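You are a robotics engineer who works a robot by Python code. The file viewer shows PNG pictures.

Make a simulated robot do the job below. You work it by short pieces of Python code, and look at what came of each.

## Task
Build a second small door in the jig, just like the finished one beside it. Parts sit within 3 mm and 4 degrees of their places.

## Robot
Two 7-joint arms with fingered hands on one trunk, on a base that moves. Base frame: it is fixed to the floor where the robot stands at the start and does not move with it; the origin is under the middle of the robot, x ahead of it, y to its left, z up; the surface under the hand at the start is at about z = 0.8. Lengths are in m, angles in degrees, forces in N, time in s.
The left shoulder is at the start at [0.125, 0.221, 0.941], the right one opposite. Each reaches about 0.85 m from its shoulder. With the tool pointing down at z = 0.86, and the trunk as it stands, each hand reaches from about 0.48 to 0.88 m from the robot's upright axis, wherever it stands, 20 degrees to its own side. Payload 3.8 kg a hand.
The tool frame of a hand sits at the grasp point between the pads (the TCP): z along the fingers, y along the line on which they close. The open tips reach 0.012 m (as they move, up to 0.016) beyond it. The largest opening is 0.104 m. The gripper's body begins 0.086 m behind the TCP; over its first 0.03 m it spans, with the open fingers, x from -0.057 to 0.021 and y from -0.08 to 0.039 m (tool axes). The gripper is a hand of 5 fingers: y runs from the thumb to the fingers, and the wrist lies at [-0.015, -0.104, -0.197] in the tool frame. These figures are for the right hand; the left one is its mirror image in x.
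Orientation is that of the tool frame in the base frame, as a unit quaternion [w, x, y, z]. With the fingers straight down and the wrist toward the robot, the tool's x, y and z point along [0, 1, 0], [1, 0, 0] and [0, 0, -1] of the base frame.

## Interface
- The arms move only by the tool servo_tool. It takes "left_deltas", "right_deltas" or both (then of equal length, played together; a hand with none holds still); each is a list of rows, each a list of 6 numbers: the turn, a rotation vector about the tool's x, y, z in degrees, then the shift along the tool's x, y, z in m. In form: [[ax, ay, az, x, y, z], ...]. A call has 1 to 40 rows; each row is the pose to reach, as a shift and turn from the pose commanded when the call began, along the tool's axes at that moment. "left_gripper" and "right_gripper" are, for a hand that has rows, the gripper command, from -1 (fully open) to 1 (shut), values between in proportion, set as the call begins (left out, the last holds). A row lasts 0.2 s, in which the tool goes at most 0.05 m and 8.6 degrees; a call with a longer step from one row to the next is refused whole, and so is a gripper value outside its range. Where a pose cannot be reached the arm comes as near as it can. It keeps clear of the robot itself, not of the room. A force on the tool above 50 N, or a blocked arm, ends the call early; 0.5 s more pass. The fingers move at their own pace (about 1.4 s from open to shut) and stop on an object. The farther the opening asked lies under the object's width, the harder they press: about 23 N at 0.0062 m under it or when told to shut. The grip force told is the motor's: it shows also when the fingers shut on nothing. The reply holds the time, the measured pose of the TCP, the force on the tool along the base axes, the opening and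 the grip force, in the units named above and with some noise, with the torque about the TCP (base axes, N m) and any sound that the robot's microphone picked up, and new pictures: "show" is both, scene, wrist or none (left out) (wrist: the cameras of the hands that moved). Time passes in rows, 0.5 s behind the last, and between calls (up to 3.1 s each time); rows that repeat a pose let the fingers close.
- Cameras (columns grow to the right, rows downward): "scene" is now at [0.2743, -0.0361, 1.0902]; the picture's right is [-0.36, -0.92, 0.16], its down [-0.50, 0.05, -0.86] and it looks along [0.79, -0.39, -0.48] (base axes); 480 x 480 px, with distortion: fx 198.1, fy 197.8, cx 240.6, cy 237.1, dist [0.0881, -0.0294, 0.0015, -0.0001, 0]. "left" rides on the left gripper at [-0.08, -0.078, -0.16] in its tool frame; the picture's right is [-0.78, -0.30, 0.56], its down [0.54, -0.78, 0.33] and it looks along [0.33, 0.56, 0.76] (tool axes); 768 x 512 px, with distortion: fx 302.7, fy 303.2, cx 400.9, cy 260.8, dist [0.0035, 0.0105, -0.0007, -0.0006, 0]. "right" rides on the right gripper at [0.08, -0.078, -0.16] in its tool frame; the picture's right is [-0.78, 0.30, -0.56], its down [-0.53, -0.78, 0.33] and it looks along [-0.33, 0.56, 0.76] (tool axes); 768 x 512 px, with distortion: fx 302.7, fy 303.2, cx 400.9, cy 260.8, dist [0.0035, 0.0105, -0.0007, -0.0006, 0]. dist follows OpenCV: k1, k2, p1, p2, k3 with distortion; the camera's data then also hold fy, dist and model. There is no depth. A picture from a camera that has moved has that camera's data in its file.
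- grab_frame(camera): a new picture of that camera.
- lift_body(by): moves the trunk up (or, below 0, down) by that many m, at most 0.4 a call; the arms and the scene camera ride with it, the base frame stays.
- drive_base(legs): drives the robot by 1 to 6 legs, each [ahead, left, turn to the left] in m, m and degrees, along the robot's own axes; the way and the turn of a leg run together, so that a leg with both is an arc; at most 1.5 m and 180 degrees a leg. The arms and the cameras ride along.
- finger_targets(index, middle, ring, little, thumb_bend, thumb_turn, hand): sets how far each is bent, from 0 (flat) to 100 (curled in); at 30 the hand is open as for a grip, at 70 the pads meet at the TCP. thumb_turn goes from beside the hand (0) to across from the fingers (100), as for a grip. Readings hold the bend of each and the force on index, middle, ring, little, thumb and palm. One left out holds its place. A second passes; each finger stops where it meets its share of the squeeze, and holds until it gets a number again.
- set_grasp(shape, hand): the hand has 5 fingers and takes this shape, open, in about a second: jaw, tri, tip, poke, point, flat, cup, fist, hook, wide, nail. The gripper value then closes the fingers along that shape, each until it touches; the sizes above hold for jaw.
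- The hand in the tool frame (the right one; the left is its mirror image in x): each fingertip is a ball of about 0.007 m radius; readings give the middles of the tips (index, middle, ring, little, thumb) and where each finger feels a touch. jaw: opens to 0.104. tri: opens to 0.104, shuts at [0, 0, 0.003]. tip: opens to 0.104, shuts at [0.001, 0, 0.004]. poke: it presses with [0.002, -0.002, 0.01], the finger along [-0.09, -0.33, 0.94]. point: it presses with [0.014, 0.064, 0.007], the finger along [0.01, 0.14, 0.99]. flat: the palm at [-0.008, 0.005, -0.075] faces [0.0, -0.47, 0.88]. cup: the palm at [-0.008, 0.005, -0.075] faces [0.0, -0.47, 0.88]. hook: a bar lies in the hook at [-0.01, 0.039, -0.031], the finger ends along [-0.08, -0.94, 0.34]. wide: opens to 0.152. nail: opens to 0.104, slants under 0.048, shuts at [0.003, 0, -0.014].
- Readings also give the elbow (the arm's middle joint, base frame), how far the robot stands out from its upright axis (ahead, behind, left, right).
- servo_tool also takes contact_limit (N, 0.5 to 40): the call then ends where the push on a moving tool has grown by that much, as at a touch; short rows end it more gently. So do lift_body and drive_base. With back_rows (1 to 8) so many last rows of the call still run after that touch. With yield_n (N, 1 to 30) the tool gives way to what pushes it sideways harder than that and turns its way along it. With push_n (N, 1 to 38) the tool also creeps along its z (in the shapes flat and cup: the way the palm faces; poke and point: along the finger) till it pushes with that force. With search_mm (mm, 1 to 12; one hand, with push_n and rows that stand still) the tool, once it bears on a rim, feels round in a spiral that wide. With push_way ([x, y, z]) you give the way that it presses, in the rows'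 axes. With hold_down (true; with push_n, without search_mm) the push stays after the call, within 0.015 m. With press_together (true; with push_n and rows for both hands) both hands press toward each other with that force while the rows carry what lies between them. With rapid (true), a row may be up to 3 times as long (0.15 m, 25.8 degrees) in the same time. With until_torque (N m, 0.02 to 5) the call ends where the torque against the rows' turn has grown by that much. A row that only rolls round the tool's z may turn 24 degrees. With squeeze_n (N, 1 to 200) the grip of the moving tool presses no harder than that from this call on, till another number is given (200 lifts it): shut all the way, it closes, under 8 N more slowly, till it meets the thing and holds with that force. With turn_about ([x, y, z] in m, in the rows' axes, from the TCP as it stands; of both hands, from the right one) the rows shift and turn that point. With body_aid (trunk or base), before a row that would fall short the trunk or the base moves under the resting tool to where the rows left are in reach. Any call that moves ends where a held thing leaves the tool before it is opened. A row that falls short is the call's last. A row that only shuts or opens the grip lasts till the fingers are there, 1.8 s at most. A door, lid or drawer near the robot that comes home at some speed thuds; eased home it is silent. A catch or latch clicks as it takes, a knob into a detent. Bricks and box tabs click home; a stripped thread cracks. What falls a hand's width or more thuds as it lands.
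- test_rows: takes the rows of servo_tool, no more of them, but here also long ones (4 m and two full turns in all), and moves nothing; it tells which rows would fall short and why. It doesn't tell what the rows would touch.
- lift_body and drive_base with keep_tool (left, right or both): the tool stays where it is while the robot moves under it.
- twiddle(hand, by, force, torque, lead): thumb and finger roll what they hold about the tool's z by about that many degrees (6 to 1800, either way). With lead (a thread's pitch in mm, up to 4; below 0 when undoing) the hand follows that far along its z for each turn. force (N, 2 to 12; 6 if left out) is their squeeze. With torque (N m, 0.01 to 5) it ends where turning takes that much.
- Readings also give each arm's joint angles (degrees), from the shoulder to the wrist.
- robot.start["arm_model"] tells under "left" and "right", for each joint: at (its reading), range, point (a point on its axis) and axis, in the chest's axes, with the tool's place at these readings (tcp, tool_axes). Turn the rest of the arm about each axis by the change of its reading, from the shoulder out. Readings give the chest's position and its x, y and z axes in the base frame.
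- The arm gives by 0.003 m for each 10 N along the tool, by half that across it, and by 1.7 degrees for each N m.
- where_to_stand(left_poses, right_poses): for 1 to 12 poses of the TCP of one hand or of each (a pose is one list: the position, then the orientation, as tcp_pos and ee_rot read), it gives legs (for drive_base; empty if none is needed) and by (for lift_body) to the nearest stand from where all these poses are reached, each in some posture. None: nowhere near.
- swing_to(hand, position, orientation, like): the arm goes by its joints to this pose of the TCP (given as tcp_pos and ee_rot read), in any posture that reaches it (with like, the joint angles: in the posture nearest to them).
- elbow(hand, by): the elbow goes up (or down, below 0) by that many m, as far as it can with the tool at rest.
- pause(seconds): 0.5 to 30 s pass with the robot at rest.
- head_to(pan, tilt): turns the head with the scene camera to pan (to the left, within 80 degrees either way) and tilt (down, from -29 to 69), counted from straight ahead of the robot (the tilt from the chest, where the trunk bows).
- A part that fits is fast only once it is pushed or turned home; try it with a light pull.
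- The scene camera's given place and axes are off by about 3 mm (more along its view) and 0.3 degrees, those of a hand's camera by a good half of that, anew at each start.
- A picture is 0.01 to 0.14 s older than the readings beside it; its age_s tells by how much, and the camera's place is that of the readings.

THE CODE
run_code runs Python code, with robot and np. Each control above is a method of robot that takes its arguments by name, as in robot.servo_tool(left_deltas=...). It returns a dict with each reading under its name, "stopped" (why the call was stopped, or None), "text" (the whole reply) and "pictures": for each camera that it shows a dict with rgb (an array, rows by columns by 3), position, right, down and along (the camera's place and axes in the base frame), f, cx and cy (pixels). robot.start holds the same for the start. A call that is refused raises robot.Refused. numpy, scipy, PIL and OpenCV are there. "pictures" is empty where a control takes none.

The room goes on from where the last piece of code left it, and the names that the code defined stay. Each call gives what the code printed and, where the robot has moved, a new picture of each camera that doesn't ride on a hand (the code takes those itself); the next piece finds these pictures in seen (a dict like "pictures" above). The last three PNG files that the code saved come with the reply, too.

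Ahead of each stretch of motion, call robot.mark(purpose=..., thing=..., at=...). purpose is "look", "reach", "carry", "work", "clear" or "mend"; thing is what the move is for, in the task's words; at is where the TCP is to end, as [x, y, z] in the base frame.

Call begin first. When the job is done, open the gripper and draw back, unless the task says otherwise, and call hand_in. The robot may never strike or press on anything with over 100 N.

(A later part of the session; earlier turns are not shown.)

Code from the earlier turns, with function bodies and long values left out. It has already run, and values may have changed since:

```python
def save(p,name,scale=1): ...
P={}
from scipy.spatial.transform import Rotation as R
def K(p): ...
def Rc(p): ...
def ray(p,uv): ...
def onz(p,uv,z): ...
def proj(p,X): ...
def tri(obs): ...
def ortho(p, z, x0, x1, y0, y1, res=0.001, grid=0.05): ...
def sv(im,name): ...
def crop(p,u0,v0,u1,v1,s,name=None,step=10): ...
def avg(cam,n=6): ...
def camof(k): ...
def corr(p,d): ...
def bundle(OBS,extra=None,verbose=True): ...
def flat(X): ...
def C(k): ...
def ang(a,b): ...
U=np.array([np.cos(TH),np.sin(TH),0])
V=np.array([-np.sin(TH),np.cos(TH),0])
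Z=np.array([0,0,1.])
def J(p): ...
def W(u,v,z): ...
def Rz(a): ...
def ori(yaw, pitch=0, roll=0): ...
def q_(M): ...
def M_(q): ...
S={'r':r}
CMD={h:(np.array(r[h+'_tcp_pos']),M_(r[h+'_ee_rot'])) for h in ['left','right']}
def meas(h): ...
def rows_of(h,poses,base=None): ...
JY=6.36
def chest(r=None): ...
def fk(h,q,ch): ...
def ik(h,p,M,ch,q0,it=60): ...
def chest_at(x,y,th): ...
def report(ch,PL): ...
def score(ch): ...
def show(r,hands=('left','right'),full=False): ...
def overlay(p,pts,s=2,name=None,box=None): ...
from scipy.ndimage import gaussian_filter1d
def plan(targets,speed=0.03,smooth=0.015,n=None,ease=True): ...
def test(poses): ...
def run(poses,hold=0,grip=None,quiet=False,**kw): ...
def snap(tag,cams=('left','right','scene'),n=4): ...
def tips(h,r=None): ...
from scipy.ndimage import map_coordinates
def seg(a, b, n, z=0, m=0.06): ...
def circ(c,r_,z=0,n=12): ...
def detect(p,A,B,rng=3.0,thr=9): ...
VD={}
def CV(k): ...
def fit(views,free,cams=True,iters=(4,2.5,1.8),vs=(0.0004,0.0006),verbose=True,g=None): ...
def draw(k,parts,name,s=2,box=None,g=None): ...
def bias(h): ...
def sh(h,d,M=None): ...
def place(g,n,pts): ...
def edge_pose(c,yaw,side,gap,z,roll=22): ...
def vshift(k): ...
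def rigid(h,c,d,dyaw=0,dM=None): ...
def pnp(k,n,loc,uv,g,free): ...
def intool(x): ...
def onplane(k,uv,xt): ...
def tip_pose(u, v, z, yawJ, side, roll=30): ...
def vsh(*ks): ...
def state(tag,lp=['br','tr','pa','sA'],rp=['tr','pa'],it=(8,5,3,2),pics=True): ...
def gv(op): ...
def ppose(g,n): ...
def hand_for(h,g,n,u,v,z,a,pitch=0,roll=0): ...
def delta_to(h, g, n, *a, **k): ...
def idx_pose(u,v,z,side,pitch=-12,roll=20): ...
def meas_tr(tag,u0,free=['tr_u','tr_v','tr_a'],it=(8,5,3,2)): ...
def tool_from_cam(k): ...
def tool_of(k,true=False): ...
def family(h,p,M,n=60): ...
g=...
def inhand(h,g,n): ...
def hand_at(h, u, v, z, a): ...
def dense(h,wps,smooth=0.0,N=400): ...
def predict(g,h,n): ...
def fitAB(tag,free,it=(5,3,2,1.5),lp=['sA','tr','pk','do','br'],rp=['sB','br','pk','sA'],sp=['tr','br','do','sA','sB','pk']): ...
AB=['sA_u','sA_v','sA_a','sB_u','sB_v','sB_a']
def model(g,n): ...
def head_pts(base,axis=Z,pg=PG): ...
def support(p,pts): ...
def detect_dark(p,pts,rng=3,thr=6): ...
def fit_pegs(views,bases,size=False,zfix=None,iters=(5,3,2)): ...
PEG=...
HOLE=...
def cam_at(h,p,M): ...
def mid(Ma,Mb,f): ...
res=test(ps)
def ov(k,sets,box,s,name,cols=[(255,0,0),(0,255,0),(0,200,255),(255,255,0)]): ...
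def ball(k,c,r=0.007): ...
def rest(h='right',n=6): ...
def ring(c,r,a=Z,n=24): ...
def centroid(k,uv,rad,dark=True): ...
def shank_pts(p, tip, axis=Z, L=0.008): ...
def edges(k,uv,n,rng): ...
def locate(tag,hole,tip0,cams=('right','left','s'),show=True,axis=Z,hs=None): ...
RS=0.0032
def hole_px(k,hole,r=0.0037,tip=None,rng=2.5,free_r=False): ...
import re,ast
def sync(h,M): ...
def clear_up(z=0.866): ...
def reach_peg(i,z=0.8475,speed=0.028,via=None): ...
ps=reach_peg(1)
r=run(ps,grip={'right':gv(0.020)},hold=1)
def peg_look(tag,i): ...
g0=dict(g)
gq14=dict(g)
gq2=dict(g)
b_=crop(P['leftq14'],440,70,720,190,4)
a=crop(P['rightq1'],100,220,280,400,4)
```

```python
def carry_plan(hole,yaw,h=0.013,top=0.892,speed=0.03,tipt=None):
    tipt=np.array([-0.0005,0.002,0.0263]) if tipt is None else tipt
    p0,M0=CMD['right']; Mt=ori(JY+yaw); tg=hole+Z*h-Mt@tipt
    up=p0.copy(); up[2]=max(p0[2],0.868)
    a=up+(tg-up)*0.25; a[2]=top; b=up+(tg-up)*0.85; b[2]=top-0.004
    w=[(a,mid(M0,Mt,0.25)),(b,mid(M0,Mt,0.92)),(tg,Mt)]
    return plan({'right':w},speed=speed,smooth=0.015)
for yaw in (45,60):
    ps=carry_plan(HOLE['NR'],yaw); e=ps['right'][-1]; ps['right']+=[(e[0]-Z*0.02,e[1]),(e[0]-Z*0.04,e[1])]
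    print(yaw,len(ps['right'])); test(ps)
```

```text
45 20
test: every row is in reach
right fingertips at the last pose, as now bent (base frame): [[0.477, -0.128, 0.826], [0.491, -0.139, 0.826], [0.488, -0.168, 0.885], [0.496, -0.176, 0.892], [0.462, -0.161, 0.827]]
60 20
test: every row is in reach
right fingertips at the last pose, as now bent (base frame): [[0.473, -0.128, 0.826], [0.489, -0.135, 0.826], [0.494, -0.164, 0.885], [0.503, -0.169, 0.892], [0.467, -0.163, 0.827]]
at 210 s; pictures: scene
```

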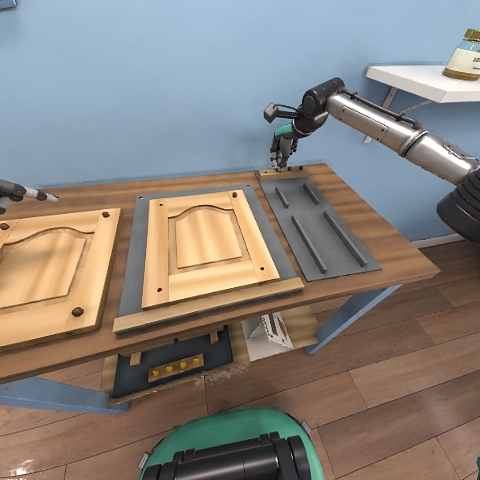

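```python
def grasp(dx=0,dy=0):
    M=CMD['right'][1]; z0=CMD['right'][0][2]; c=M@np.array([dx,dy,0])
    zs=[z0-0.003,z0-0.006,0.8395,0.838,0.8365,0.835,0.834]; zs=[z for z in zs if z<z0-0.002]
    r=run({'right':[sh('right',c+Z*(z-z0)) for z in zs]},contact_limit=1.8); CMD['right']=(CMD['right'][0],M)
    print(r.get('right_touch'))
    if not r['stopped'] or r['right_tcp_pos'][2]>0.8405: print('unexpected'); return False
    r=run({'right':[CMD['right']]*2},grip={'right':1.0},squeeze_n=7.5); print(r['right_fingertips'],r.get('right_touch'))
    t=r.get('right_touch'); ok=bool(t) and all(t[i] is not None for i in (0,1,4)) and 0.002<r['right_opening']<0.009
    print('grasp ok',ok); return ok
ok=grasp(-0.0004,0)
snap('q15',cams=('right','left'),n=3); crop(P['rightq15'],340,260,440,360,7,'r.png'); crop(P['leftq15'],425,90,485,150,10,'l.png')
```

```text
t 211.5 stopped: stopped in row 6 (right hand): the force on the tool changed by as much as was asked; the commanded pose now lies on the row's line, as far along as the tool got
  right J [ 0.3703 -0.2604  0.8386] err mm [-0.2 -0.5  4.6] deg [ 0.1 -0.2 -0.3] F [-0.4, -0.1, -0.1] M [-0.01, -0.01, 0.04] open 0.0194 grip 0.1
     q [102.3, 32.3, -81.4, 56.8, 71.0, -58.2, 21.2] elb [0.4202, -0.4074, 1.017] ff [0.0, 0.0, 0.1, 0.0, 0.1, 0.1] bend [62.0, 63.0, 95.0, 96.0, 62.0, 100.0]
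  > right joints allow a turn about the tool's z of: [70.0, -40.0]
  > stopped in row 6 (right hand): the force on the tool changed by as much as was asked; the commanded pose now lies on the row's line, as far along as the tool got
None
t 212.8 stopped: None
  right J [ 0.3701 -0.2604  0.8387] err mm [-0.2 -0.1  0.1] deg [ 0.1 -0.2 -0.3] F [0.3, 0.1, 0.9] M [-0.01, -0.04, 0.0] open 0.0046 grip 5.3
     q [102.3, 32.3, -81.4, 56.8, 71.0, -58.3, 21.2] elb [0.4202, -0.4074, 1.017] ff [2.2, 5.5, 0.1, 0.1, 5.6, 0.0] bend [69.0, 68.0, 97.0, 98.0, 67.0, 100.0]
  > left_mean force: [0.18, 0.37, -0.03]
  > right_mean force: [0.35, -0.02, 1.29]
  > right_touch: [[0.0047, 0.0045, 0.0055], [-0.0074, 0.0061, 0.0056], -, -, [0.0001, -0.0053, 0.0036]]
  > right joints allow a turn about the tool's z of: [70.0, -40.0]
[[0.009, 0.0078, 0.0042], [-0.0093, 0.0079, 0.0036], [-0.0251, -0.0075, -0.0585], [-0.0365, -0.0077, -0.0638], [0.0006, -0.0106, 0.0028]] [[0.0047, 0.0045, 0.0055], [-0.0074, 0.0061, 0.0056], None, None, [0.0001, -0.0053, 0.0036]]
grasp ok True
at 213 s; pictures: scene, r.png, l.png
```

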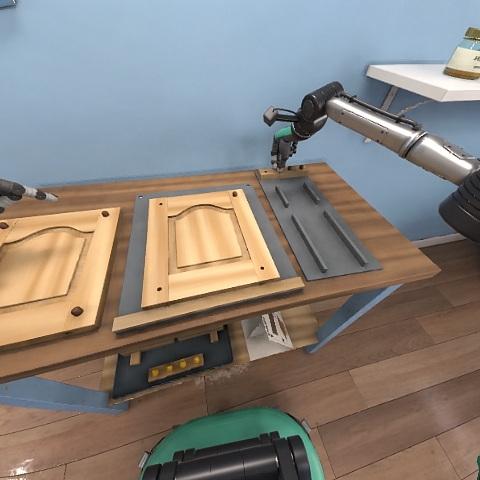

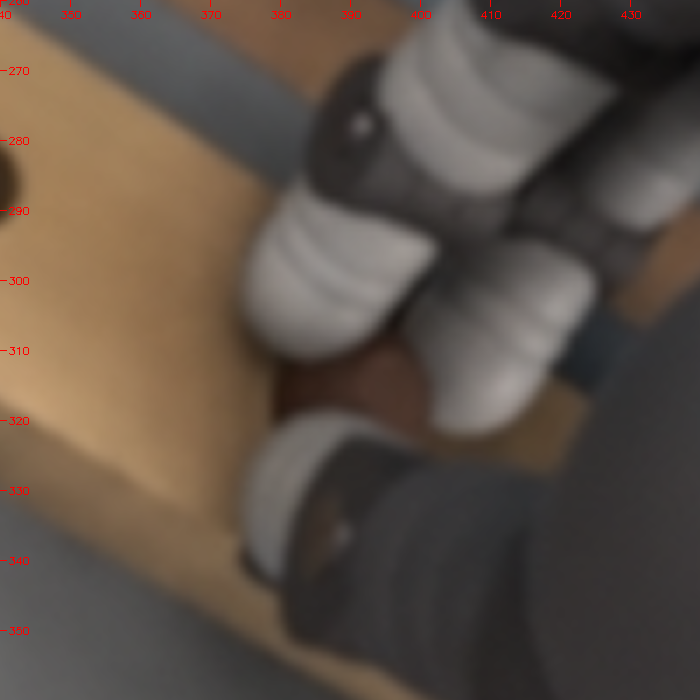

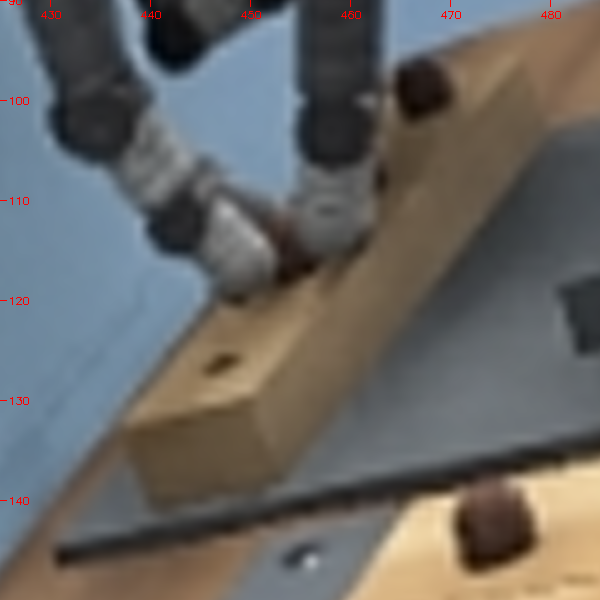

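```python
def lift_carry(hole,yaw,tipt=None,speed=0.03,do_test=True):
    c0=CMD['right']; lift=[sh('right',Z*z) for z in (0.002,0.007,0.014,0.022)]
    CMD['right']=sh('right',Z*0.029); lift.append(CMD['right'])
    ps=carry_plan(hole,yaw,speed=speed,tipt=tipt); CMD['right']=c0
    ps={'right':lift+ps['right']}
    if do_test and 'every row' not in test(ps)['text']: return None
    robot.mark(purpose='carry',thing='peg',at=[float(x) for x in hole+Z*0.011])
    r=run(ps,hold=1); print(r['right_fingertips'],r.get('right_touch')); return r
def measure(tag,hole,h,cams=('right','left','s'),tip0=None):
    snap(tag,n=6); VD['left'+tag]=np.array(VD['leftq12']); VD['s'+tag]=np.array(VD['sq12'])
    t0=hole+Z*h if tip0 is None else tip0
    hs={c:hole_px(c+tag,hole,tip=t0,rng=3.5 if c=='right' else 2) for c in cams}
    return locate(tag,hole,t0,cams=cams,hs=hs),hs
r=lift_carry(HOLE['NR'],55)
tip,hs=measure('q16',HOLE['NR'],0.013)
save(P['rightq16'],'r.png')
```

```text
test: every row is in reach
right fingertips at the last pose, as now bent (base frame): [[0.47, -0.135, 0.866], [0.486, -0.143, 0.866], [0.492, -0.165, 0.928], [0.501, -0.171, 0.934], [0.467, -0.156, 0.867]]
t 217.6 stopped: None
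  right J [ 0.0262 -0.0945  0.8699] err mm [ 0.1  2.8 -1.4] deg [ 0.   0.  -0.7] F [-0.8, -0.5, 0.0] M [-0.02, 0.0, 0.01] open 0.0045 grip 7.4
     q [100.1, 69.1, -75.5, 137.7, 89.3, -60.7, 8.8] elb [0.2897, -0.5378, 1.0209] ff [3.2, 6.2, 0.0, 0.1, 6.9, 0.1] bend [70.0, 68.0, 100.0, 100.0, 68.0, 100.0]
  > right_touch: [[0.0036, 0.0049, 0.0039], [-0.0049, 0.0064, 0.0048], -, -, [-0.0011, -0.0047, 0.0041]]
  > right joints allow a turn about the tool's z of: [20.0, -190.0]
[[0.0074, 0.0064, 0.0037], [-0.0084, 0.0091, 0.0041], [-0.0254, -0.0033, -0.0653], [-0.037, -0.0061, -0.0708], [0.0005, -0.0107, 0.0032]] [[0.0036, 0.0049, 0.0039], [-0.0049, 0.0064, 0.0048], None, None, [-0.0011, -0.0047, 0.0041]]
  rightq16 hole [367.43 324.91] off [-0.42 -2.83] n 27 dr px -0.12
  leftq16 hole [667.1  104.54] off [-0.3   0.64] n 36 dr px 0.01
  sq16 hole [262.16 266.84] off [0.04 0.06] n 32 dr px -0.13
hole px off {'rightq16': [-0.42, -2.83], 'leftq16': [-0.3, 0.64], 'sq16': [0.04, 0.06]} n [15, 10, 16] med 0.14 bias [0.04 0.06 0.  ]
tip - hole (u,v,z) mm [-0.27  1.43 12.43]
at 218 s; pictures: scene, m.png, r.png
```

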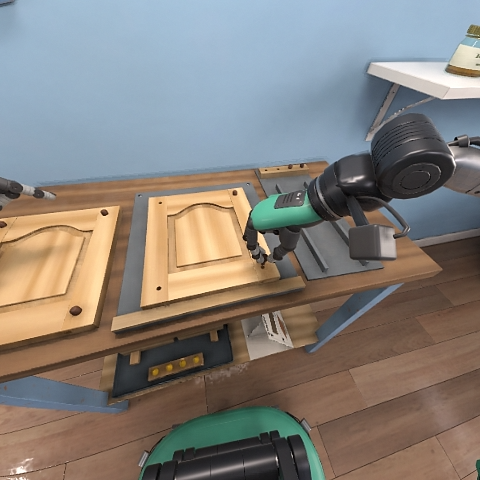

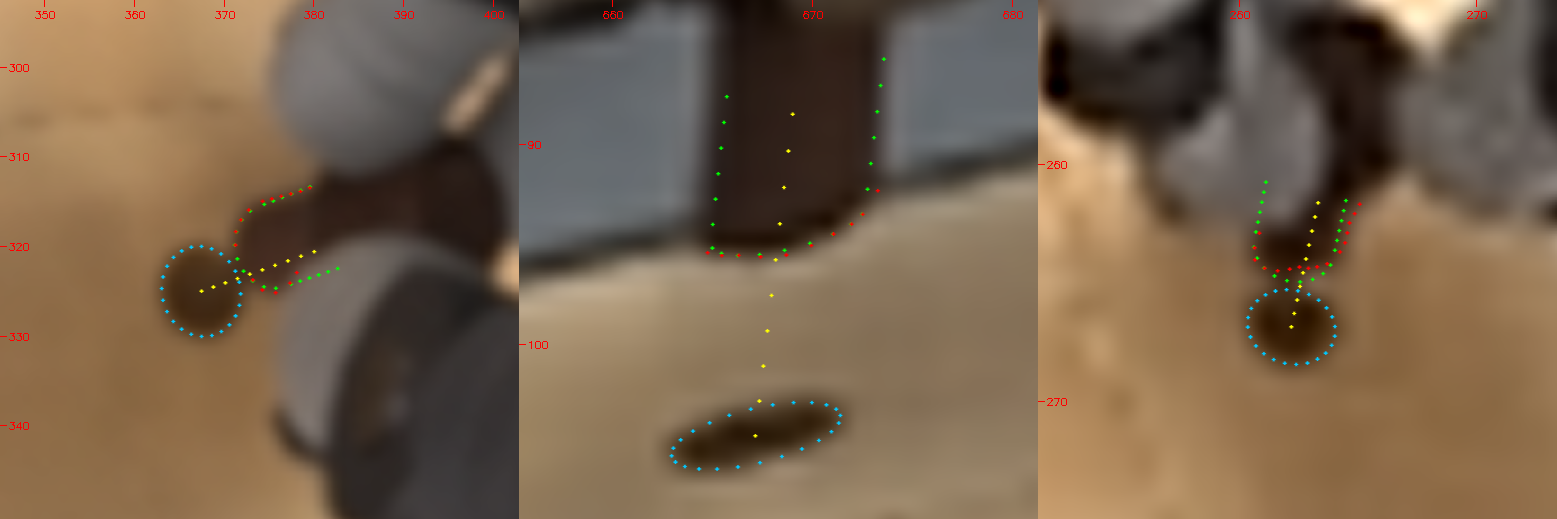

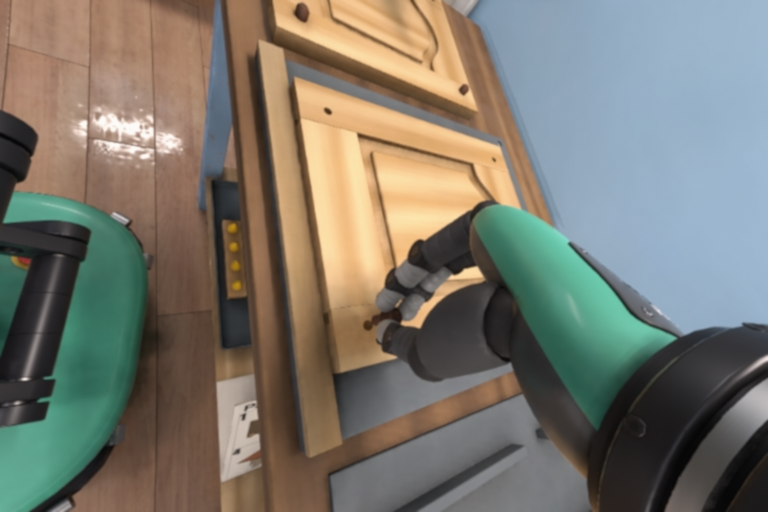

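```python
def edges(k,uv,n,rng):
    im=np.asarray(P[k]['rgb']).astype(float); s=np.arange(-rng-2,rng+2.01,0.125); q=uv[:,None]+s[None,:,None]*n[:,None]
    prof=np.stack([map_coordinates(im[...,c],[q[...,1],q[...,0]],order=3,mode='nearest',prefilter=False) for c in range(3)],-1)
    gr=gaussian_filter1d(prof[...,1],2,axis=1,order=1)*8; w=(np.abs(s)<=rng); i=np.argmax(gr*w,1); ii=np.arange(len(uv))
    out=prof[ii,np.minimum(i+14,len(s)-1)]; ins=prof[ii,np.maximum(i-8,0)]
    grey=(np.abs(out[:,0]-out[:,2])<14)&(k[0]!='l')
    ok=(gr[ii,i]>8)&~grey&(np.abs(s[i])<rng-0.1)&(ins[:,1]<110)
    return ok,s[i]
def lean(k,tip,off=(0,0),L=0.012):
    p=CV(k); uv,n=shank_pts(p,tip,Z,L); ok,s=edges(k,uv[:12]+off,n[:12],2.0); l=np.linspace(0.001,L,6)
    c=(s[:6]-s[6:])/2; m=ok[:6]&ok[6:]&(l>0.002)
    d=tip-p['position']; d/=np.linalg.norm(d); e1=np.cross(Z,d); e1/=np.linalg.norm(e1)
    sc=((proj(p,(tip+e1*1e-3)[None])[0]-proj(p,tip[None])[0])@n[0])
    print(k,'dir',np.array([U@e1,V@e1]).round(2),'centre mm',(c/sc).round(2),m,'width',(2*RS*1e3+(s[:6]+s[6:])/sc).round(1))
    if m.sum()>2: print('  head leans toward dir by deg',np.degrees(np.polyfit(l[m]*1e3,(c/sc)[m],1)[0]).round(1))
lean('leftq16',tip,hs['left']-proj(CV('leftq16'),HOLE['NR'][None])[0])
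tip=locate('q16',HOLE['NR'],tip,hs=hs)
a=crop(P['rightq16'],355,295,415,345,10); b_=crop(P['rightq7'],355,295,415,345,10); c_=crop(P['leftq16'],640,60,700,110,10); sv(np.concatenate([a,b_,c_],1),'r.png')
```

```text
leftq16 dir [ 1.   -0.04] centre mm [ 0.16  0.21  0.27  0.43  0.43 -0.37] [False  True  True  True  True False] width [7.6 7.5 7.4 7.3 7.5 9.1]
  head leans toward dir by deg 2.1
hole px off {'rightq16': [-0.42, -2.83], 'leftq16': [-0.3, 0.64], 'sq16': [0.04, 0.06]} n [14, 20, 15] med 0.16 bias [0.41 0.51 0.05]
tip - hole (u,v,z) mm [-0.03  1.28 12.86]
at 218 s; pictures: m.png, r.png
```

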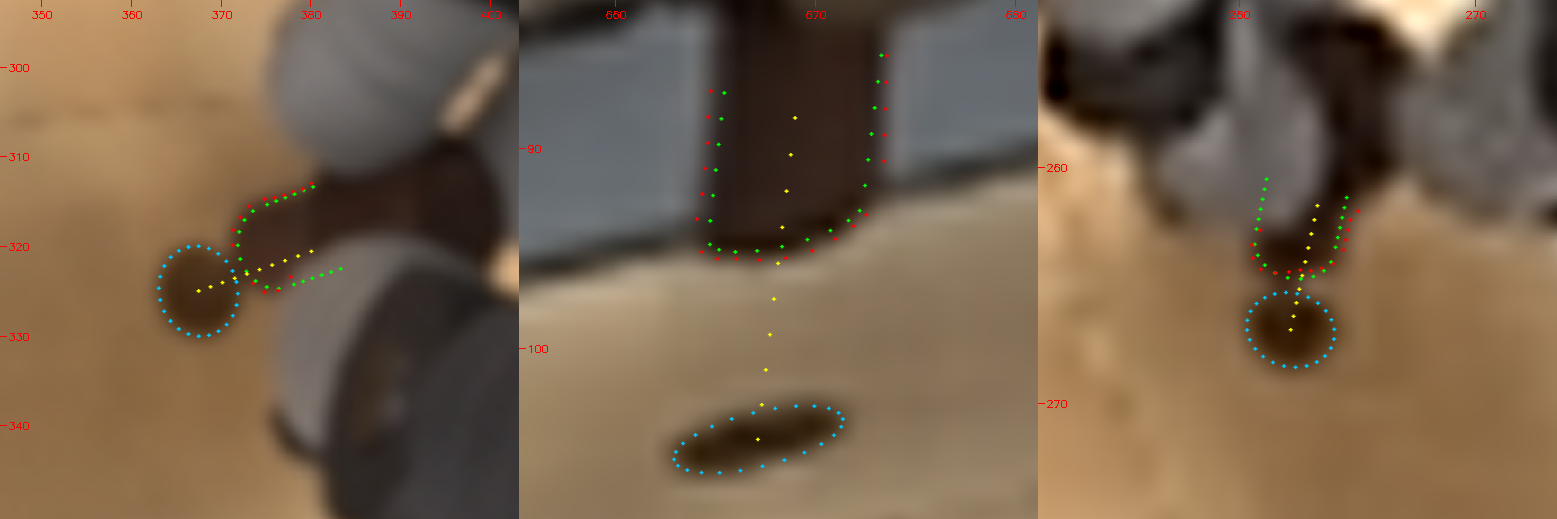

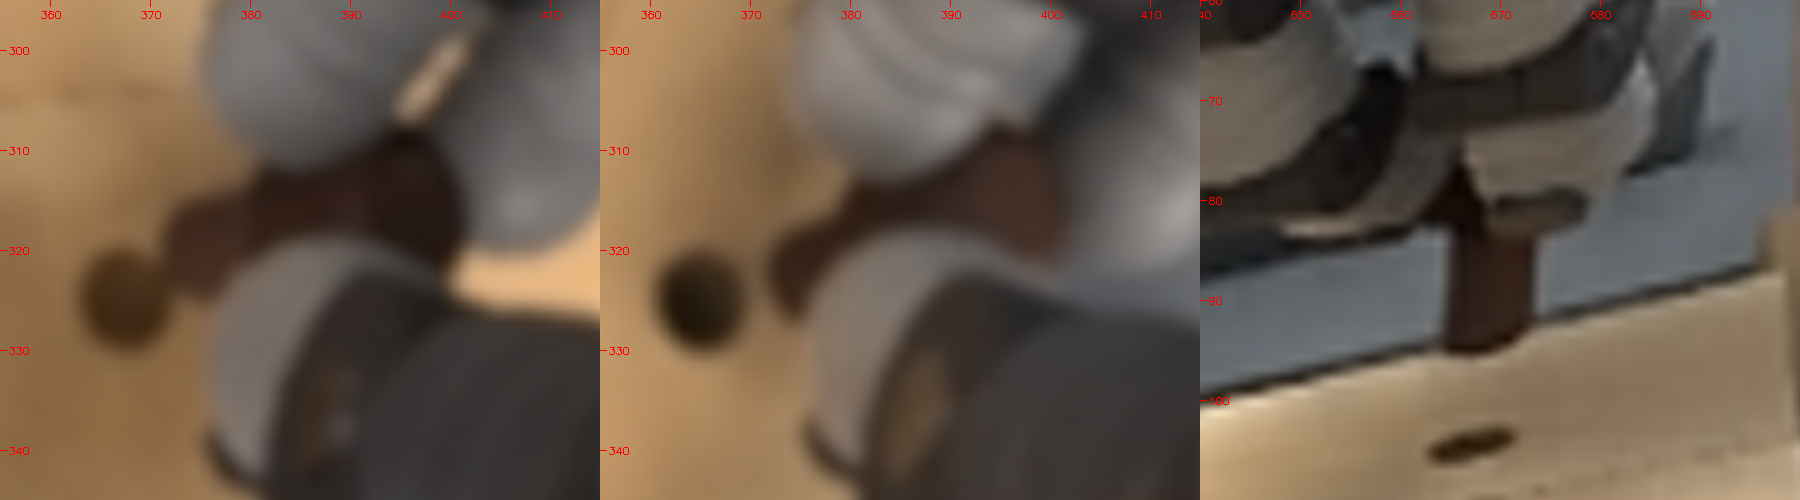

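```python
RS=0.0035
def align(tip,hole,a=None,h=0.005,n=3):
    pm,Mm=meas('right'); p0,M0=CMD['right']
    Rr=np.eye(3) if a is None else R.from_rotvec(np.cross(a/np.linalg.norm(a),Z)).as_matrix()
    arm=M0@np.array([0,0.002,0.0263])
    d=hole+Z*h-tip
    tgt=(p0+arm+d-Rr@arm,Rr@M0)
    return run(plan({'right':[tgt]},n=n),hold=1)
r=align(tip,HOLE['NR'],Z+0.033*U-0.05*V,h=0.0055)
tip,hs=measure('q17',HOLE['NR'],0.0055)
lean('leftq17',tip,hs['left']-proj(CV('leftq17'),HOLE['NR'][None])[0])
```

```text
t 218.9 stopped: None
  right J [ 0.0261 -0.0946  0.8621] err mm [ 0.8  2.6 -1.8] deg [ 0.  -0.1 -0.2] F [0.2, 0.9, -0.8] M [0.05, 0.0, 0.03] open 0.0029 grip 5.6
     q [100.1, 68.3, -76.4, 139.1, 84.8, -61.9, 10.3] elb [0.2952, -0.5342, 1.0205] ff [1.4, 4.3, 0.0, 0.0, 4.9, 0.0] bend [69.0, 68.0, 100.0, 100.0, 68.0, 100.0]
  > right_touch: [[0.0054, 0.0048, 0.0049], [-0.007, 0.0059, 0.0047], -, -, [0.0005, -0.0049, 0.0052]]
  > right joints allow a turn about the tool's z of: [10.0, -200.0]
  rightq17 hole [370.51 319.92] off [-0.93 -3.43] n 20 dr px -0.15
  leftq17 hole [667.01 104.63] off [-0.37  0.74] n 36 dr px 0.03
  sq17 hole [261.9  267.22] off [-0.23  0.41] n 21 dr px -0.4
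hole px off {'rightq17': [-0.93, -3.43], 'leftq17': [-0.37, 0.74], 'sq17': [-0.23, 0.41]} n [10, 21, 9] med 0.13 bias [-0.    0.12  0.07]
tip - hole (u,v,z) mm [ 0.97 -0.53  5.02]
leftq17 dir [ 1.   -0.04] centre mm [ 0.22  0.05 -0.11 -0.11  0.82  0.33] [False  True  True  True False False] width [7.2 7.3 7.4 7.4 5.1 6.1]
  head leans toward dir by deg -2.1
at 219 s; pictures: scene, m.png
```

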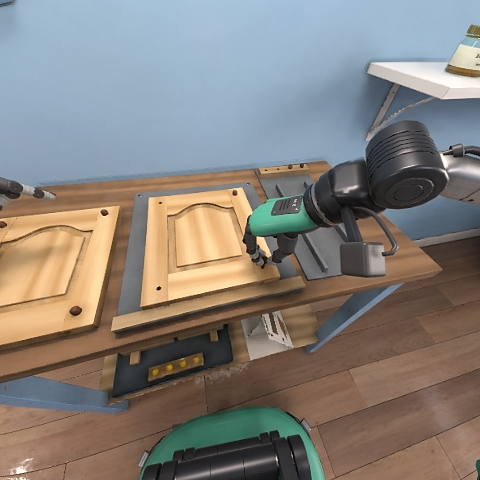

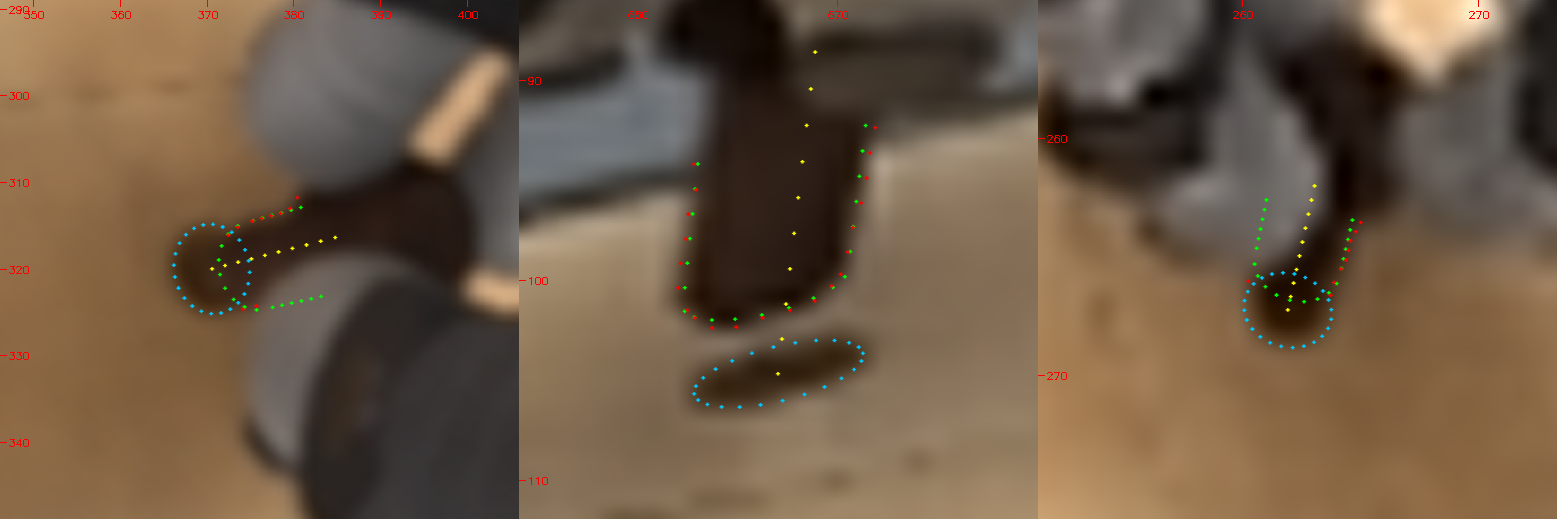

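```python
def insert(tip,hole):
    d=hole-tip; h=-d[2]; c=d*[1,1,0]; M=CMD['right'][1]; zrim=meas('right')[0][2]-h
    zs=[0.001,h-0.002,h,h+0.002,h+0.005,h+0.008,h+0.011,h+0.014]
    r=run({'right':[sh('right',c-Z*z) for z in zs]},contact_limit=3); CMD['right']=(CMD['right'][0],M)
    dep=zrim-r['right_tcp_pos'][2]; print('depth mm',round(dep*1000,1),r.get('right_touch'))
    if dep<0.003: return False
    robot.mark(purpose='work',thing='peg',at=[float(x) for x in hole+Z*0.011])
    r=run({'right':[CMD['right']]*6},push_n=8); CMD['right']=(CMD['right'][0],M)
    print('depth mm',round((zrim-r['right_tcp_pos'][2])*1000,1),r['right_fingertips'],r.get('right_touch'))
    return True
ok=insert(tip,HOLE['NR']); print(ok)
snap('q18',n=4); VD['leftq18']=np.array(VD['leftq12'])
crop(P['rightq18'],340,280,420,360,7,'r.png'); ov('leftq18',[head_pts(HOLE['NR'])[::3]],(640,65,695,120),11,'l.png')
```

```text
t 220.8 stopped: stopped in row 7 (right hand): the force on the tool changed by as much as was asked; the commanded pose now lies on the row's line, as far along as the tool got
  right J [ 0.0255 -0.0944  0.8518] err mm [1.2 2.4 6.9] deg [ 0.2 -0.1 -0.2] F [-0.5, -1.7, -1.7] M [0.0, -0.01, -0.02] open 0.0026 grip 7.8
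     q [98.7, 68.2, -77.1, 139.5, 82.8, -61.1, 10.8] elb [0.2925, -0.5366, 1.0189] ff [2.9, 5.4, 0.0, 0.1, 6.3, 0.0] bend [69.0, 68.0, 100.0, 100.0, 68.0, 100.0]
  > right_touch: [[0.0054, 0.0042, 0.0047], [-0.0049, 0.0062, 0.0053], -, -, [-0.0002, -0.0056, 0.0052]]
  > right joints allow a turn about the tool's z of: [10.0, -200.0]
  > stopped in row 7 (right hand): the force on the tool changed by as much as was asked; the commanded pose now lies on the row's line, as far along as the tool got
depth mm 5.3 [[0.0054, 0.0042, 0.0047], [-0.0049, 0.0062, 0.0053], None, None, [-0.0002, -0.0056, 0.0052]]
t 222.5 stopped: None
  right J [ 0.027  -0.0948  0.8475] err mm [ 1.6 -0.5 -4.3] deg [ 0.2 -0.4 -0.3] F [-0.9, -0.1, 4.3] M [0.02, 0.03, 0.01] open 0.0038 grip 7.1
     q [97.9, 68.4, -77.5, 139.5, 81.7, -60.3, 10.7] elb [0.2923, -0.5305, 1.0138] ff [3.2, 6.2, 0.1, 0.1, 9.0, 0.0] bend [70.0, 69.0, 100.0, 100.0, 68.0, 100.0]
  > left_mean force: [0.03, -0.24, -0.11]
  > right_mean force: [-0.39, -0.42, 4.17]
  > right_touch: [[0.004, 0.004, 0.0043], [-0.006, 0.0065, 0.0038], -, -, [-0.0008, -0.0047, 0.0046]]
  > right joints allow a turn about the tool's z of: [10.0, -200.0]
depth mm 9.6 [[0.0091, 0.0073, 0.0036], [-0.0088, 0.0081, 0.0045], [-0.0254, -0.0033, -0.0653], [-0.037, -0.0061, -0.0708], [-0.0002, -0.0118, 0.0031]] [[0.004, 0.004, 0.0043], [-0.006, 0.0065, 0.0038], None, None, [-0.0008, -0.0047, 0.0046]]
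True
at 222 s; pictures: scene, r.png, l.png
```

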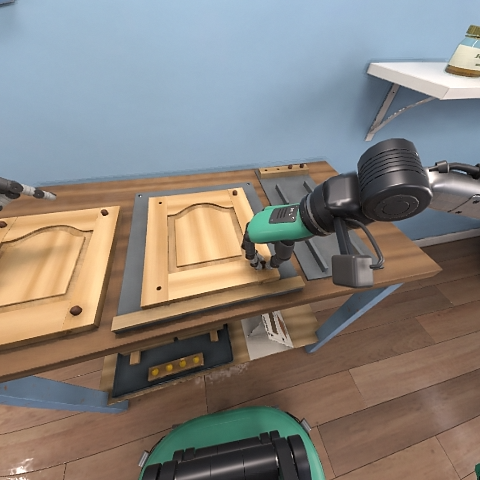

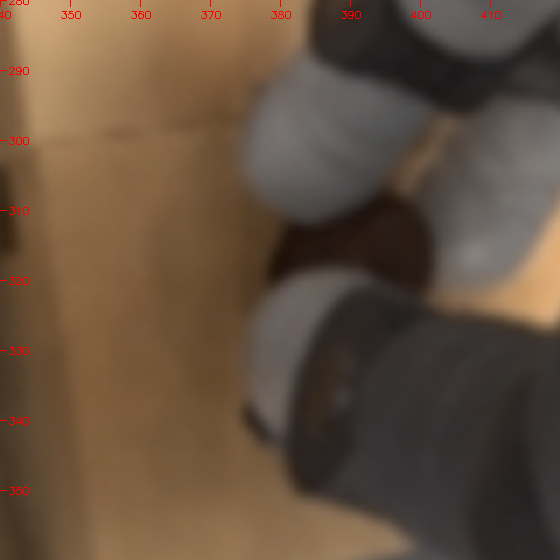

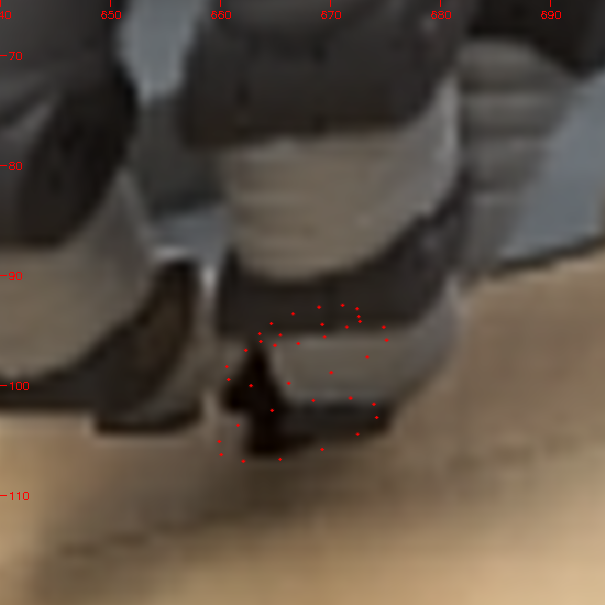

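```python
def press_home(hole,yaw,F=22):
    sync('right',CMD['right'][1]); pm=meas('right')[0]; p0,M0=CMD['right']; Mt=ori(JY+yaw)
    ztop=pm[2]+0.0155; y=Mt[:,1]*0.004
    rows=[(np.r_[p0[:2],pm[2]],M0),(np.r_[p0[:2],pm[2]+0.005],M0),(np.r_[p0[:2],pm[2]+0.012]+y*0.3,mid(M0,Mt,0.5)),(np.r_[p0[:2],ztop]+y,Mt)]
    r=run({'right':rows},grip={'right':gv(0.013)})
    if r['stopped'] or r['right_tcp_pos'][2]<pm[2]+0.0125: print('check'); return
    r=run({'right':[CMD['right']]},grip={'right':1.0},squeeze_n=15,quiet=True)
    print(J(tips('right'))[[0,1,4]].round(4),'hole',J(hole).round(4),r.get('right_touch'))
    if r['stopped'] or r.get('right_touch'): print('check'); return
    r=run({'right':[CMD['right']]*11},push_n=F); CMD['right']=(CMD['right'][0],Mt)
    print(r['right_fingertips'], r.get('right_touch'),J(tips('right'))[[0,1,4]].round(4))
    return r
r=press_home(HOLE['NR'],55)
snap('q19',n=4); VD['leftq19']=np.array(VD['leftq12']); VD['sq19']=np.array(VD['sq12'])
fit({'leftq19':['sAo','tre','bre','sBo','do']},[],cams=False,iters=(3,2,1.5),vs=(0.002,0.004),g=g)
crop(P['rightq19'],340,280,420,360,7,'r.png'); ov('leftq19',[head_pts(HOLE['NR'])[::3]],(640,65,695,120),11,'l.png')
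```

```text
cmd [ 0.0252 -0.0949  0.8445] meas [ 0.027  -0.0948  0.8475]
t 223.8 stopped: None
  right J [ 0.0267 -0.0906  0.8637] err mm [-0.8  1.1  0.7] deg [ 0.1 -0.4 -0.3] F [1.4, -0.7, 0.2] M [-0.01, 0.03, 0.02] open 0.0119 grip 0.0
     q [98.5, 68.5, -75.2, 137.7, 87.6, -60.2, 8.9] elb [0.2908, -0.5363, 1.0186] ff [0.0, 0.0, 0.1, 0.1, 0.1, 0.0] bend [65.0, 65.0, 97.0, 99.0, 65.0, 100.0]
  > right joints allow a turn about the tool's z of: [20.0, -190.0]
[[ 0.0215 -0.0821  0.8605]
 [ 0.0355 -0.0942  0.8593]
 [ 0.0245 -0.0939  0.8611]] hole [ 0.0276 -0.0959  0.832 ] None
t 227.3 stopped: None
  right J [ 0.0276 -0.092   0.8515] err mm [  0.1  -0.3 -11.5] deg [ 0.4 -0.9 -0.3] F [-2.7, -4.3, 23.1] M [-0.12, 0.08, 0.0] open 0.0 grip 14.8
     q [96.6, 68.7, -76.1, 137.9, 84.9, -58.6, 8.9] elb [0.2894, -0.5344, 1.0137] ff [0.1, 0.1, 0.1, 0.1, 35.3, 0.0] bend [71.0, 71.0, 100.0, 100.0, 71.0, 100.0]
  > left_mean force: [-0.18, 0.0, -0.02]
  > right_mean force: [-0.95, -1.74, 15.53]
  > right_touch: [-, -, -, -, [0.0005, -0.0032, 0.0072]]
  > right joints allow a turn about the tool's z of: [20.0, -190.0]
  > heard: snap
[[0.0102, 0.0029, 0.0037], [-0.0093, 0.0022, 0.0035], [-0.0249, -0.0038, -0.0649], [-0.0367, -0.0064, -0.0704], [0.0011, -0.0017, 0.002]] [None, None, None, None, [0.0005, -0.0032, 0.0072]] [[ 0.021  -0.0837  0.8477]
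 [ 0.0365 -0.0955  0.8481]
 [ 0.0257 -0.0927  0.8495]]
leftq19 view mm [-1.3 -0.7  1.4] deg [0.07 0.16 0.05] {'sAo': (62, 0.23), 'tre': (16, 0.05), 'bre': (28, 0.11), 'sBo': (44, 0.13), 'do': (35, 0.35)}
{}
at 227 s; pictures: scene, r.png, l.png
```

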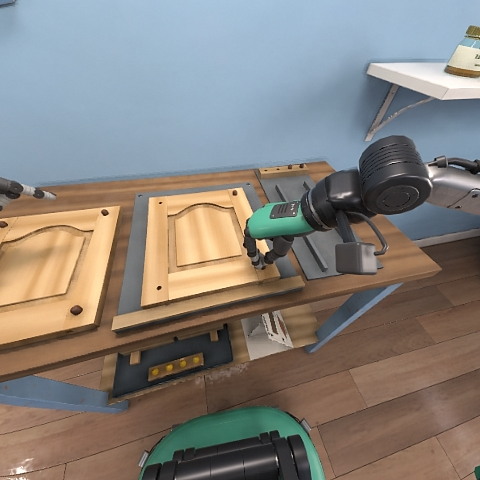

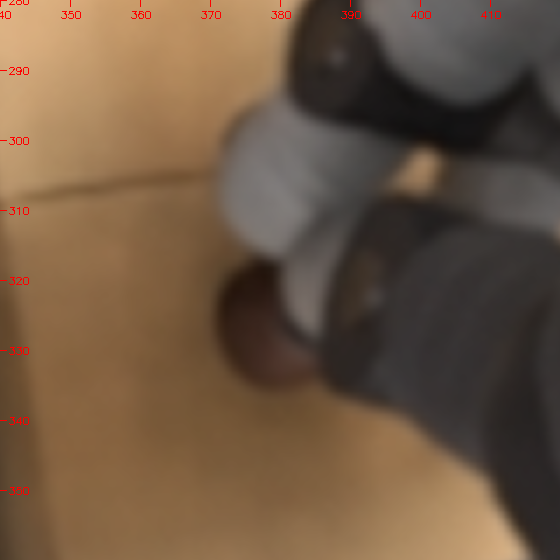

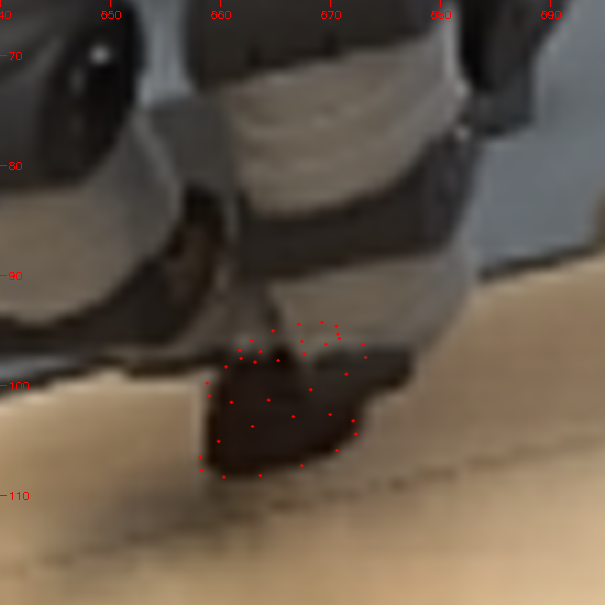

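```python
sync('right',ori(JY+55))
r=clear_up(); show(r,['right'])
ps=reach_peg(2,speed=0.033); print([J(p).round(3).tolist() for p,_ in ps['right']])
if 'every row' in test(ps)['text']:
    robot.mark(purpose='reach',thing='peg',at=[float(x) for x in PEG[2]+Z*0.011])
    r=run(ps,grip={'right':gv(0.020)},hold=1)
    b,p,M=peg_look('q20',2)
    crop(P['leftq20'],420,70,720,230,4,'l.png')
```

```text
cmd [ 0.0276 -0.0919  0.8422] meas [ 0.0276 -0.092   0.8515]
t 228.3 stopped: None
  right J [ 0.0279 -0.0933  0.8671] err mm [ 0.4 -1.5  1.1] deg [ 0.1 -0.6 -0.4] F [-0.4, 0.4, -0.1] M [0.01, -0.05, 0.01] open 0.0 grip 14.9
     q [98.0, 68.5, -74.1, 137.7, 87.9, -60.7, 8.9] elb [0.2918, -0.5348, 1.0191] ff [0.0, 0.1, 0.0, 0.0, 0.1, 0.0] bend [71.0, 71.0, 100.0, 100.0, 71.0, 100.0]
  > right joints allow a turn about the tool's z of: [20.0, -190.0]
[[0.034, -0.096, 0.867], [0.047, -0.104, 0.869], [0.069, -0.117, 0.873], [0.095, -0.133, 0.877], [0.122, -0.149, 0.881], [0.149, -0.165, 0.884], [0.175, -0.182, 0.884], [0.202, -0.198, 0.882], [0.229, -0.214, 0.881], [0.255, -0.23, 0.88], [0.282, -0.247, 0.879], [0.309, -0.263, 0.878], [0.334, -0.278, 0.876], [0.354, -0.29, 0.87], [0.366, -0.297, 0.862], [0.369, -0.299, 0.853], [0.369, -0.299, 0.848]]
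test: every row is in reach
right fingertips at the last pose, as now bent (base frame): [[0.838, -0.304, 0.845], [0.839, -0.323, 0.846], [0.834, -0.339, 0.914], [0.833, -0.352, 0.92], [0.834, -0.313, 0.847]]
t 232.3 stopped: None
  right J [ 0.3678 -0.3034  0.8492] err mm [-1.2 -3.9  1.7] deg [ 0.4 -0.5 -0.4] F [0.4, 0.2, -0.3] M [-0.01, -0.01, -0.03] open 0.0182 grip 0.1
     q [101.7, 35.0, -77.3, 54.8, 72.3, -59.3, 14.8] elb [0.4131, -0.4188, 1.0172] ff [0.0, 0.0, 0.1, 0.0, 0.0, 0.0] bend [62.0, 62.0, 95.0, 96.0, 63.0, 100.0]
  > right joints allow a turn about the tool's z of: [70.0, -30.0]
n 23 med 0.16 [[0.3703, -0.3018, 0.8271]] {'r': 0.0062, 'h1': 0.0079, 'r2': 0.0038, 'H': 0.0108}
peg in tool (cam-based) [ 0.   2.3 21. ]
at 232 s; pictures: scene, r.png, l.png
```

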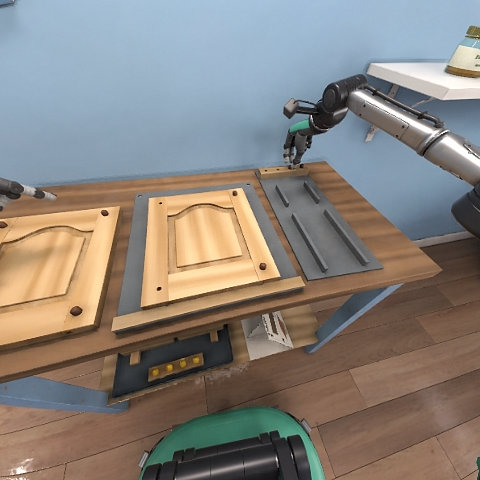

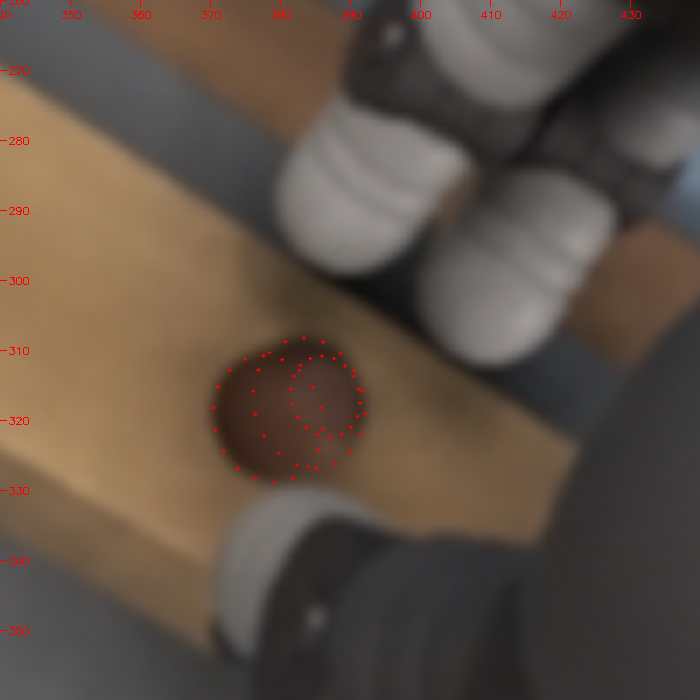

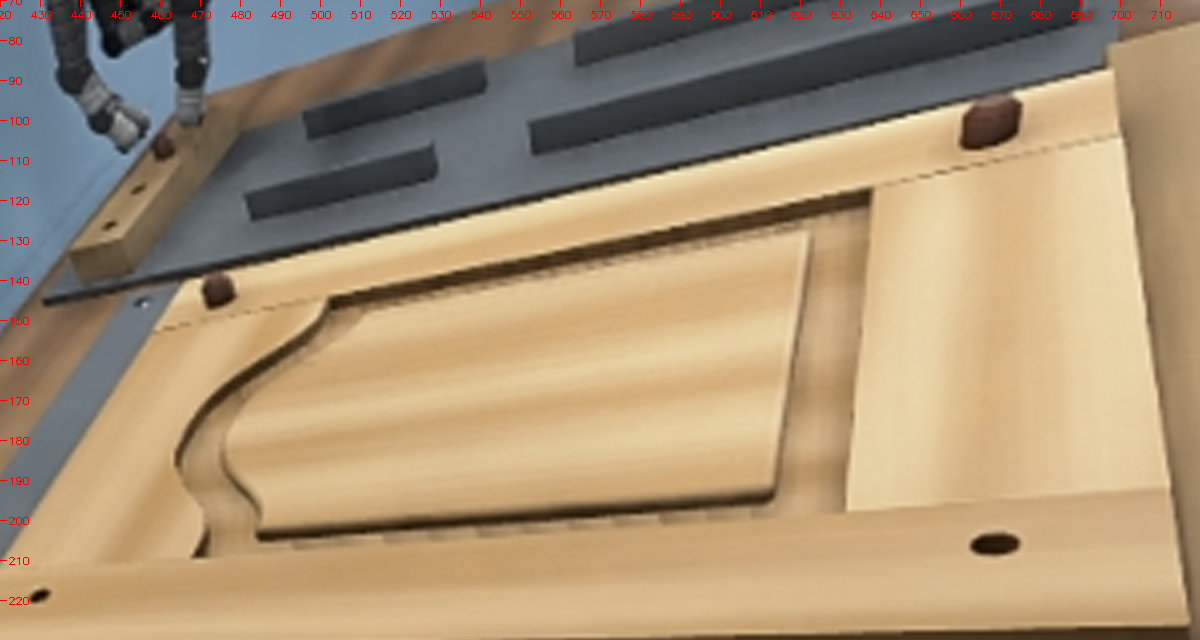

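```python
ok=grasp(0.0002,0.0007)
if ok:
    r=lift_carry(HOLE['FL'],15,speed=0.033)
    if r is not None:
        tip,hs=measure('q21',HOLE['FL'],0.013)
        lean('leftq21',tip,hs['left']-proj(CV('leftq21'),HOLE['FL'][None])[0])
        crop(P['rightq21'],355,295,415,345,10,'r.png')
```

```text
t 234.3 stopped: stopped in row 7 (right hand): the force on the tool changed by as much as was asked; the commanded pose now lies on the row's line, as far along as the tool got
  right J [ 0.3692 -0.3014  0.837 ] err mm [-0.6 -2.1  3. ] deg [ 0.4 -0.5 -0.4] F [0.1, 0.1, 0.1] M [0.0, 0.03, -0.03] open 0.0187 grip 0.1
     q [100.6, 34.7, -77.2, 54.3, 71.8, -58.2, 14.8] elb [0.4131, -0.4172, 1.0103] ff [0.1, 0.6, 0.1, 0.1, 0.1, 0.0] bend [62.0, 63.0, 95.0, 96.0, 63.0, 100.0]
  > right_touch: [-, [-0.0131, 0.0147, 0.0111], -, -, -]
  > right joints allow a turn about the tool's z of: [70.0, -30.0]
  > stopped in row 7 (right hand): the force on the tool changed by as much as was asked; the commanded pose now lies on the row's line, as far along as the tool got
[None, [-0.0131, 0.0147, 0.0111], None, None, None]
t 235.4 stopped: None
  right J [ 0.3679 -0.3012  0.8372] err mm [-1.3  0.2  0.2] deg [ 0.4 -0.5 -0.4] F [-1.6, 0.2, 0.8] M [-0.02, -0.03, 0.0] open 0.0084 grip 5.2
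     q [100.7, 34.8, -77.1, 54.2, 71.9, -58.3, 14.6] elb [0.4127, -0.4158, 1.0133] ff [0.7, 4.0, 0.0, 0.0, 4.9, 0.0] bend [67.0, 68.0, 96.0, 97.0, 67.0, 100.0]
  > left_mean force: [-0.13, 0.0, 0.05]
  > right_mean force: [0.24, 0.33, 1.56]
  > right_touch: [[0.0037, 0.0072, 0.0037], [-0.0061, 0.0067, 0.0044], -, -, [0.0014, -0.0049, 0.0043]]
  > right joints allow a turn about the tool's z of: [70.0, -30.0]
[[0.0091, 0.0116, 0.0024], [-0.0092, 0.01, 0.0041], [-0.0247, -0.0069, -0.0574], [-0.0359, -0.0084, -0.063], [0.0013, -0.0099, 0.003]] [[0.0037, 0.0072, 0.0037], [-0.0061, 0.0067, 0.0044], None, None, [0.0014, -0.0049, 0.0043]]
grasp ok True
test: every row is in reach
right fingertips at the last pose, as now bent (base frame): [[0.697, 0.081, 0.87], [0.702, 0.064, 0.869], [0.692, 0.043, 0.931], [0.695, 0.032, 0.937], [0.68, 0.066, 0.87]]
t 240.2 stopped: None
  right J [0.2637 0.0945 0.8715] err mm [0.6 0.3 0.2] deg [ 0.  -0.2 -0.3] F [-0.3, 0.3, -0.6] M [0.01, 0.0, 0.01] open 0.0076 grip 5.4
     q [106.0, 6.4, -83.0, 75.5, 59.6, -71.9, 50.8] elb [0.452, -0.2771, 1.0341] ff [0.4, 3.5, 0.0, 0.0, 3.5, 0.0] bend [69.0, 68.0, 100.0, 100.0, 68.0, 100.0]
  > right_touch: [[0.0043, 0.0063, 0.0034], [-0.0066, 0.0057, 0.0048], -, -, [-0.0004, -0.0034, 0.0039]]
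  > right joints allow a turn about the tool's z of: [70.0, -80.0]
[[0.0079, 0.0108, 0.0027], [-0.0092, 0.01, 0.0041], [-0.0252, -0.0046, -0.064], [-0.0367, -0.0062, -0.0685], [-0.0002, -0.0095, 0.0027]] [[0.0043, 0.0063, 0.0034], [-0.0066, 0.0057, 0.0048], None, None, [-0.0004, -0.0034, 0.0039]]
  rightq21 hole [364.75 323.89] off [-0.22 -3.81] n 27 dr px -0.21
  leftq21 hole [429.76 218.69] off [-0.4  -0.21] n 36 dr px -0.1
  sq21 hole [160.04 203.14] off [-0.2 -0. ] n 36 dr px 0.03
hole px off {'rightq21': [-0.22, -3.81], 'leftq21': [-0.4, -0.21], 'sq21': [-0.2, -0.0]} n [14, 21, 18] med 0.1 bias [0.03 0.02 0.07]
tip - hole (u,v,z) mm [-0.96 -1.71 15.24]
leftq21 dir [0.79 0.62] centre mm [-0.16 -0.08  0.16  0.32  0.32  0.73] [False  True  True  True  True  True] width [7.  7.2 7.  7.3 7.3 7.5]
  head leans toward dir by deg 4.6
at 240 s; pictures: scene, m.png, r.png
```

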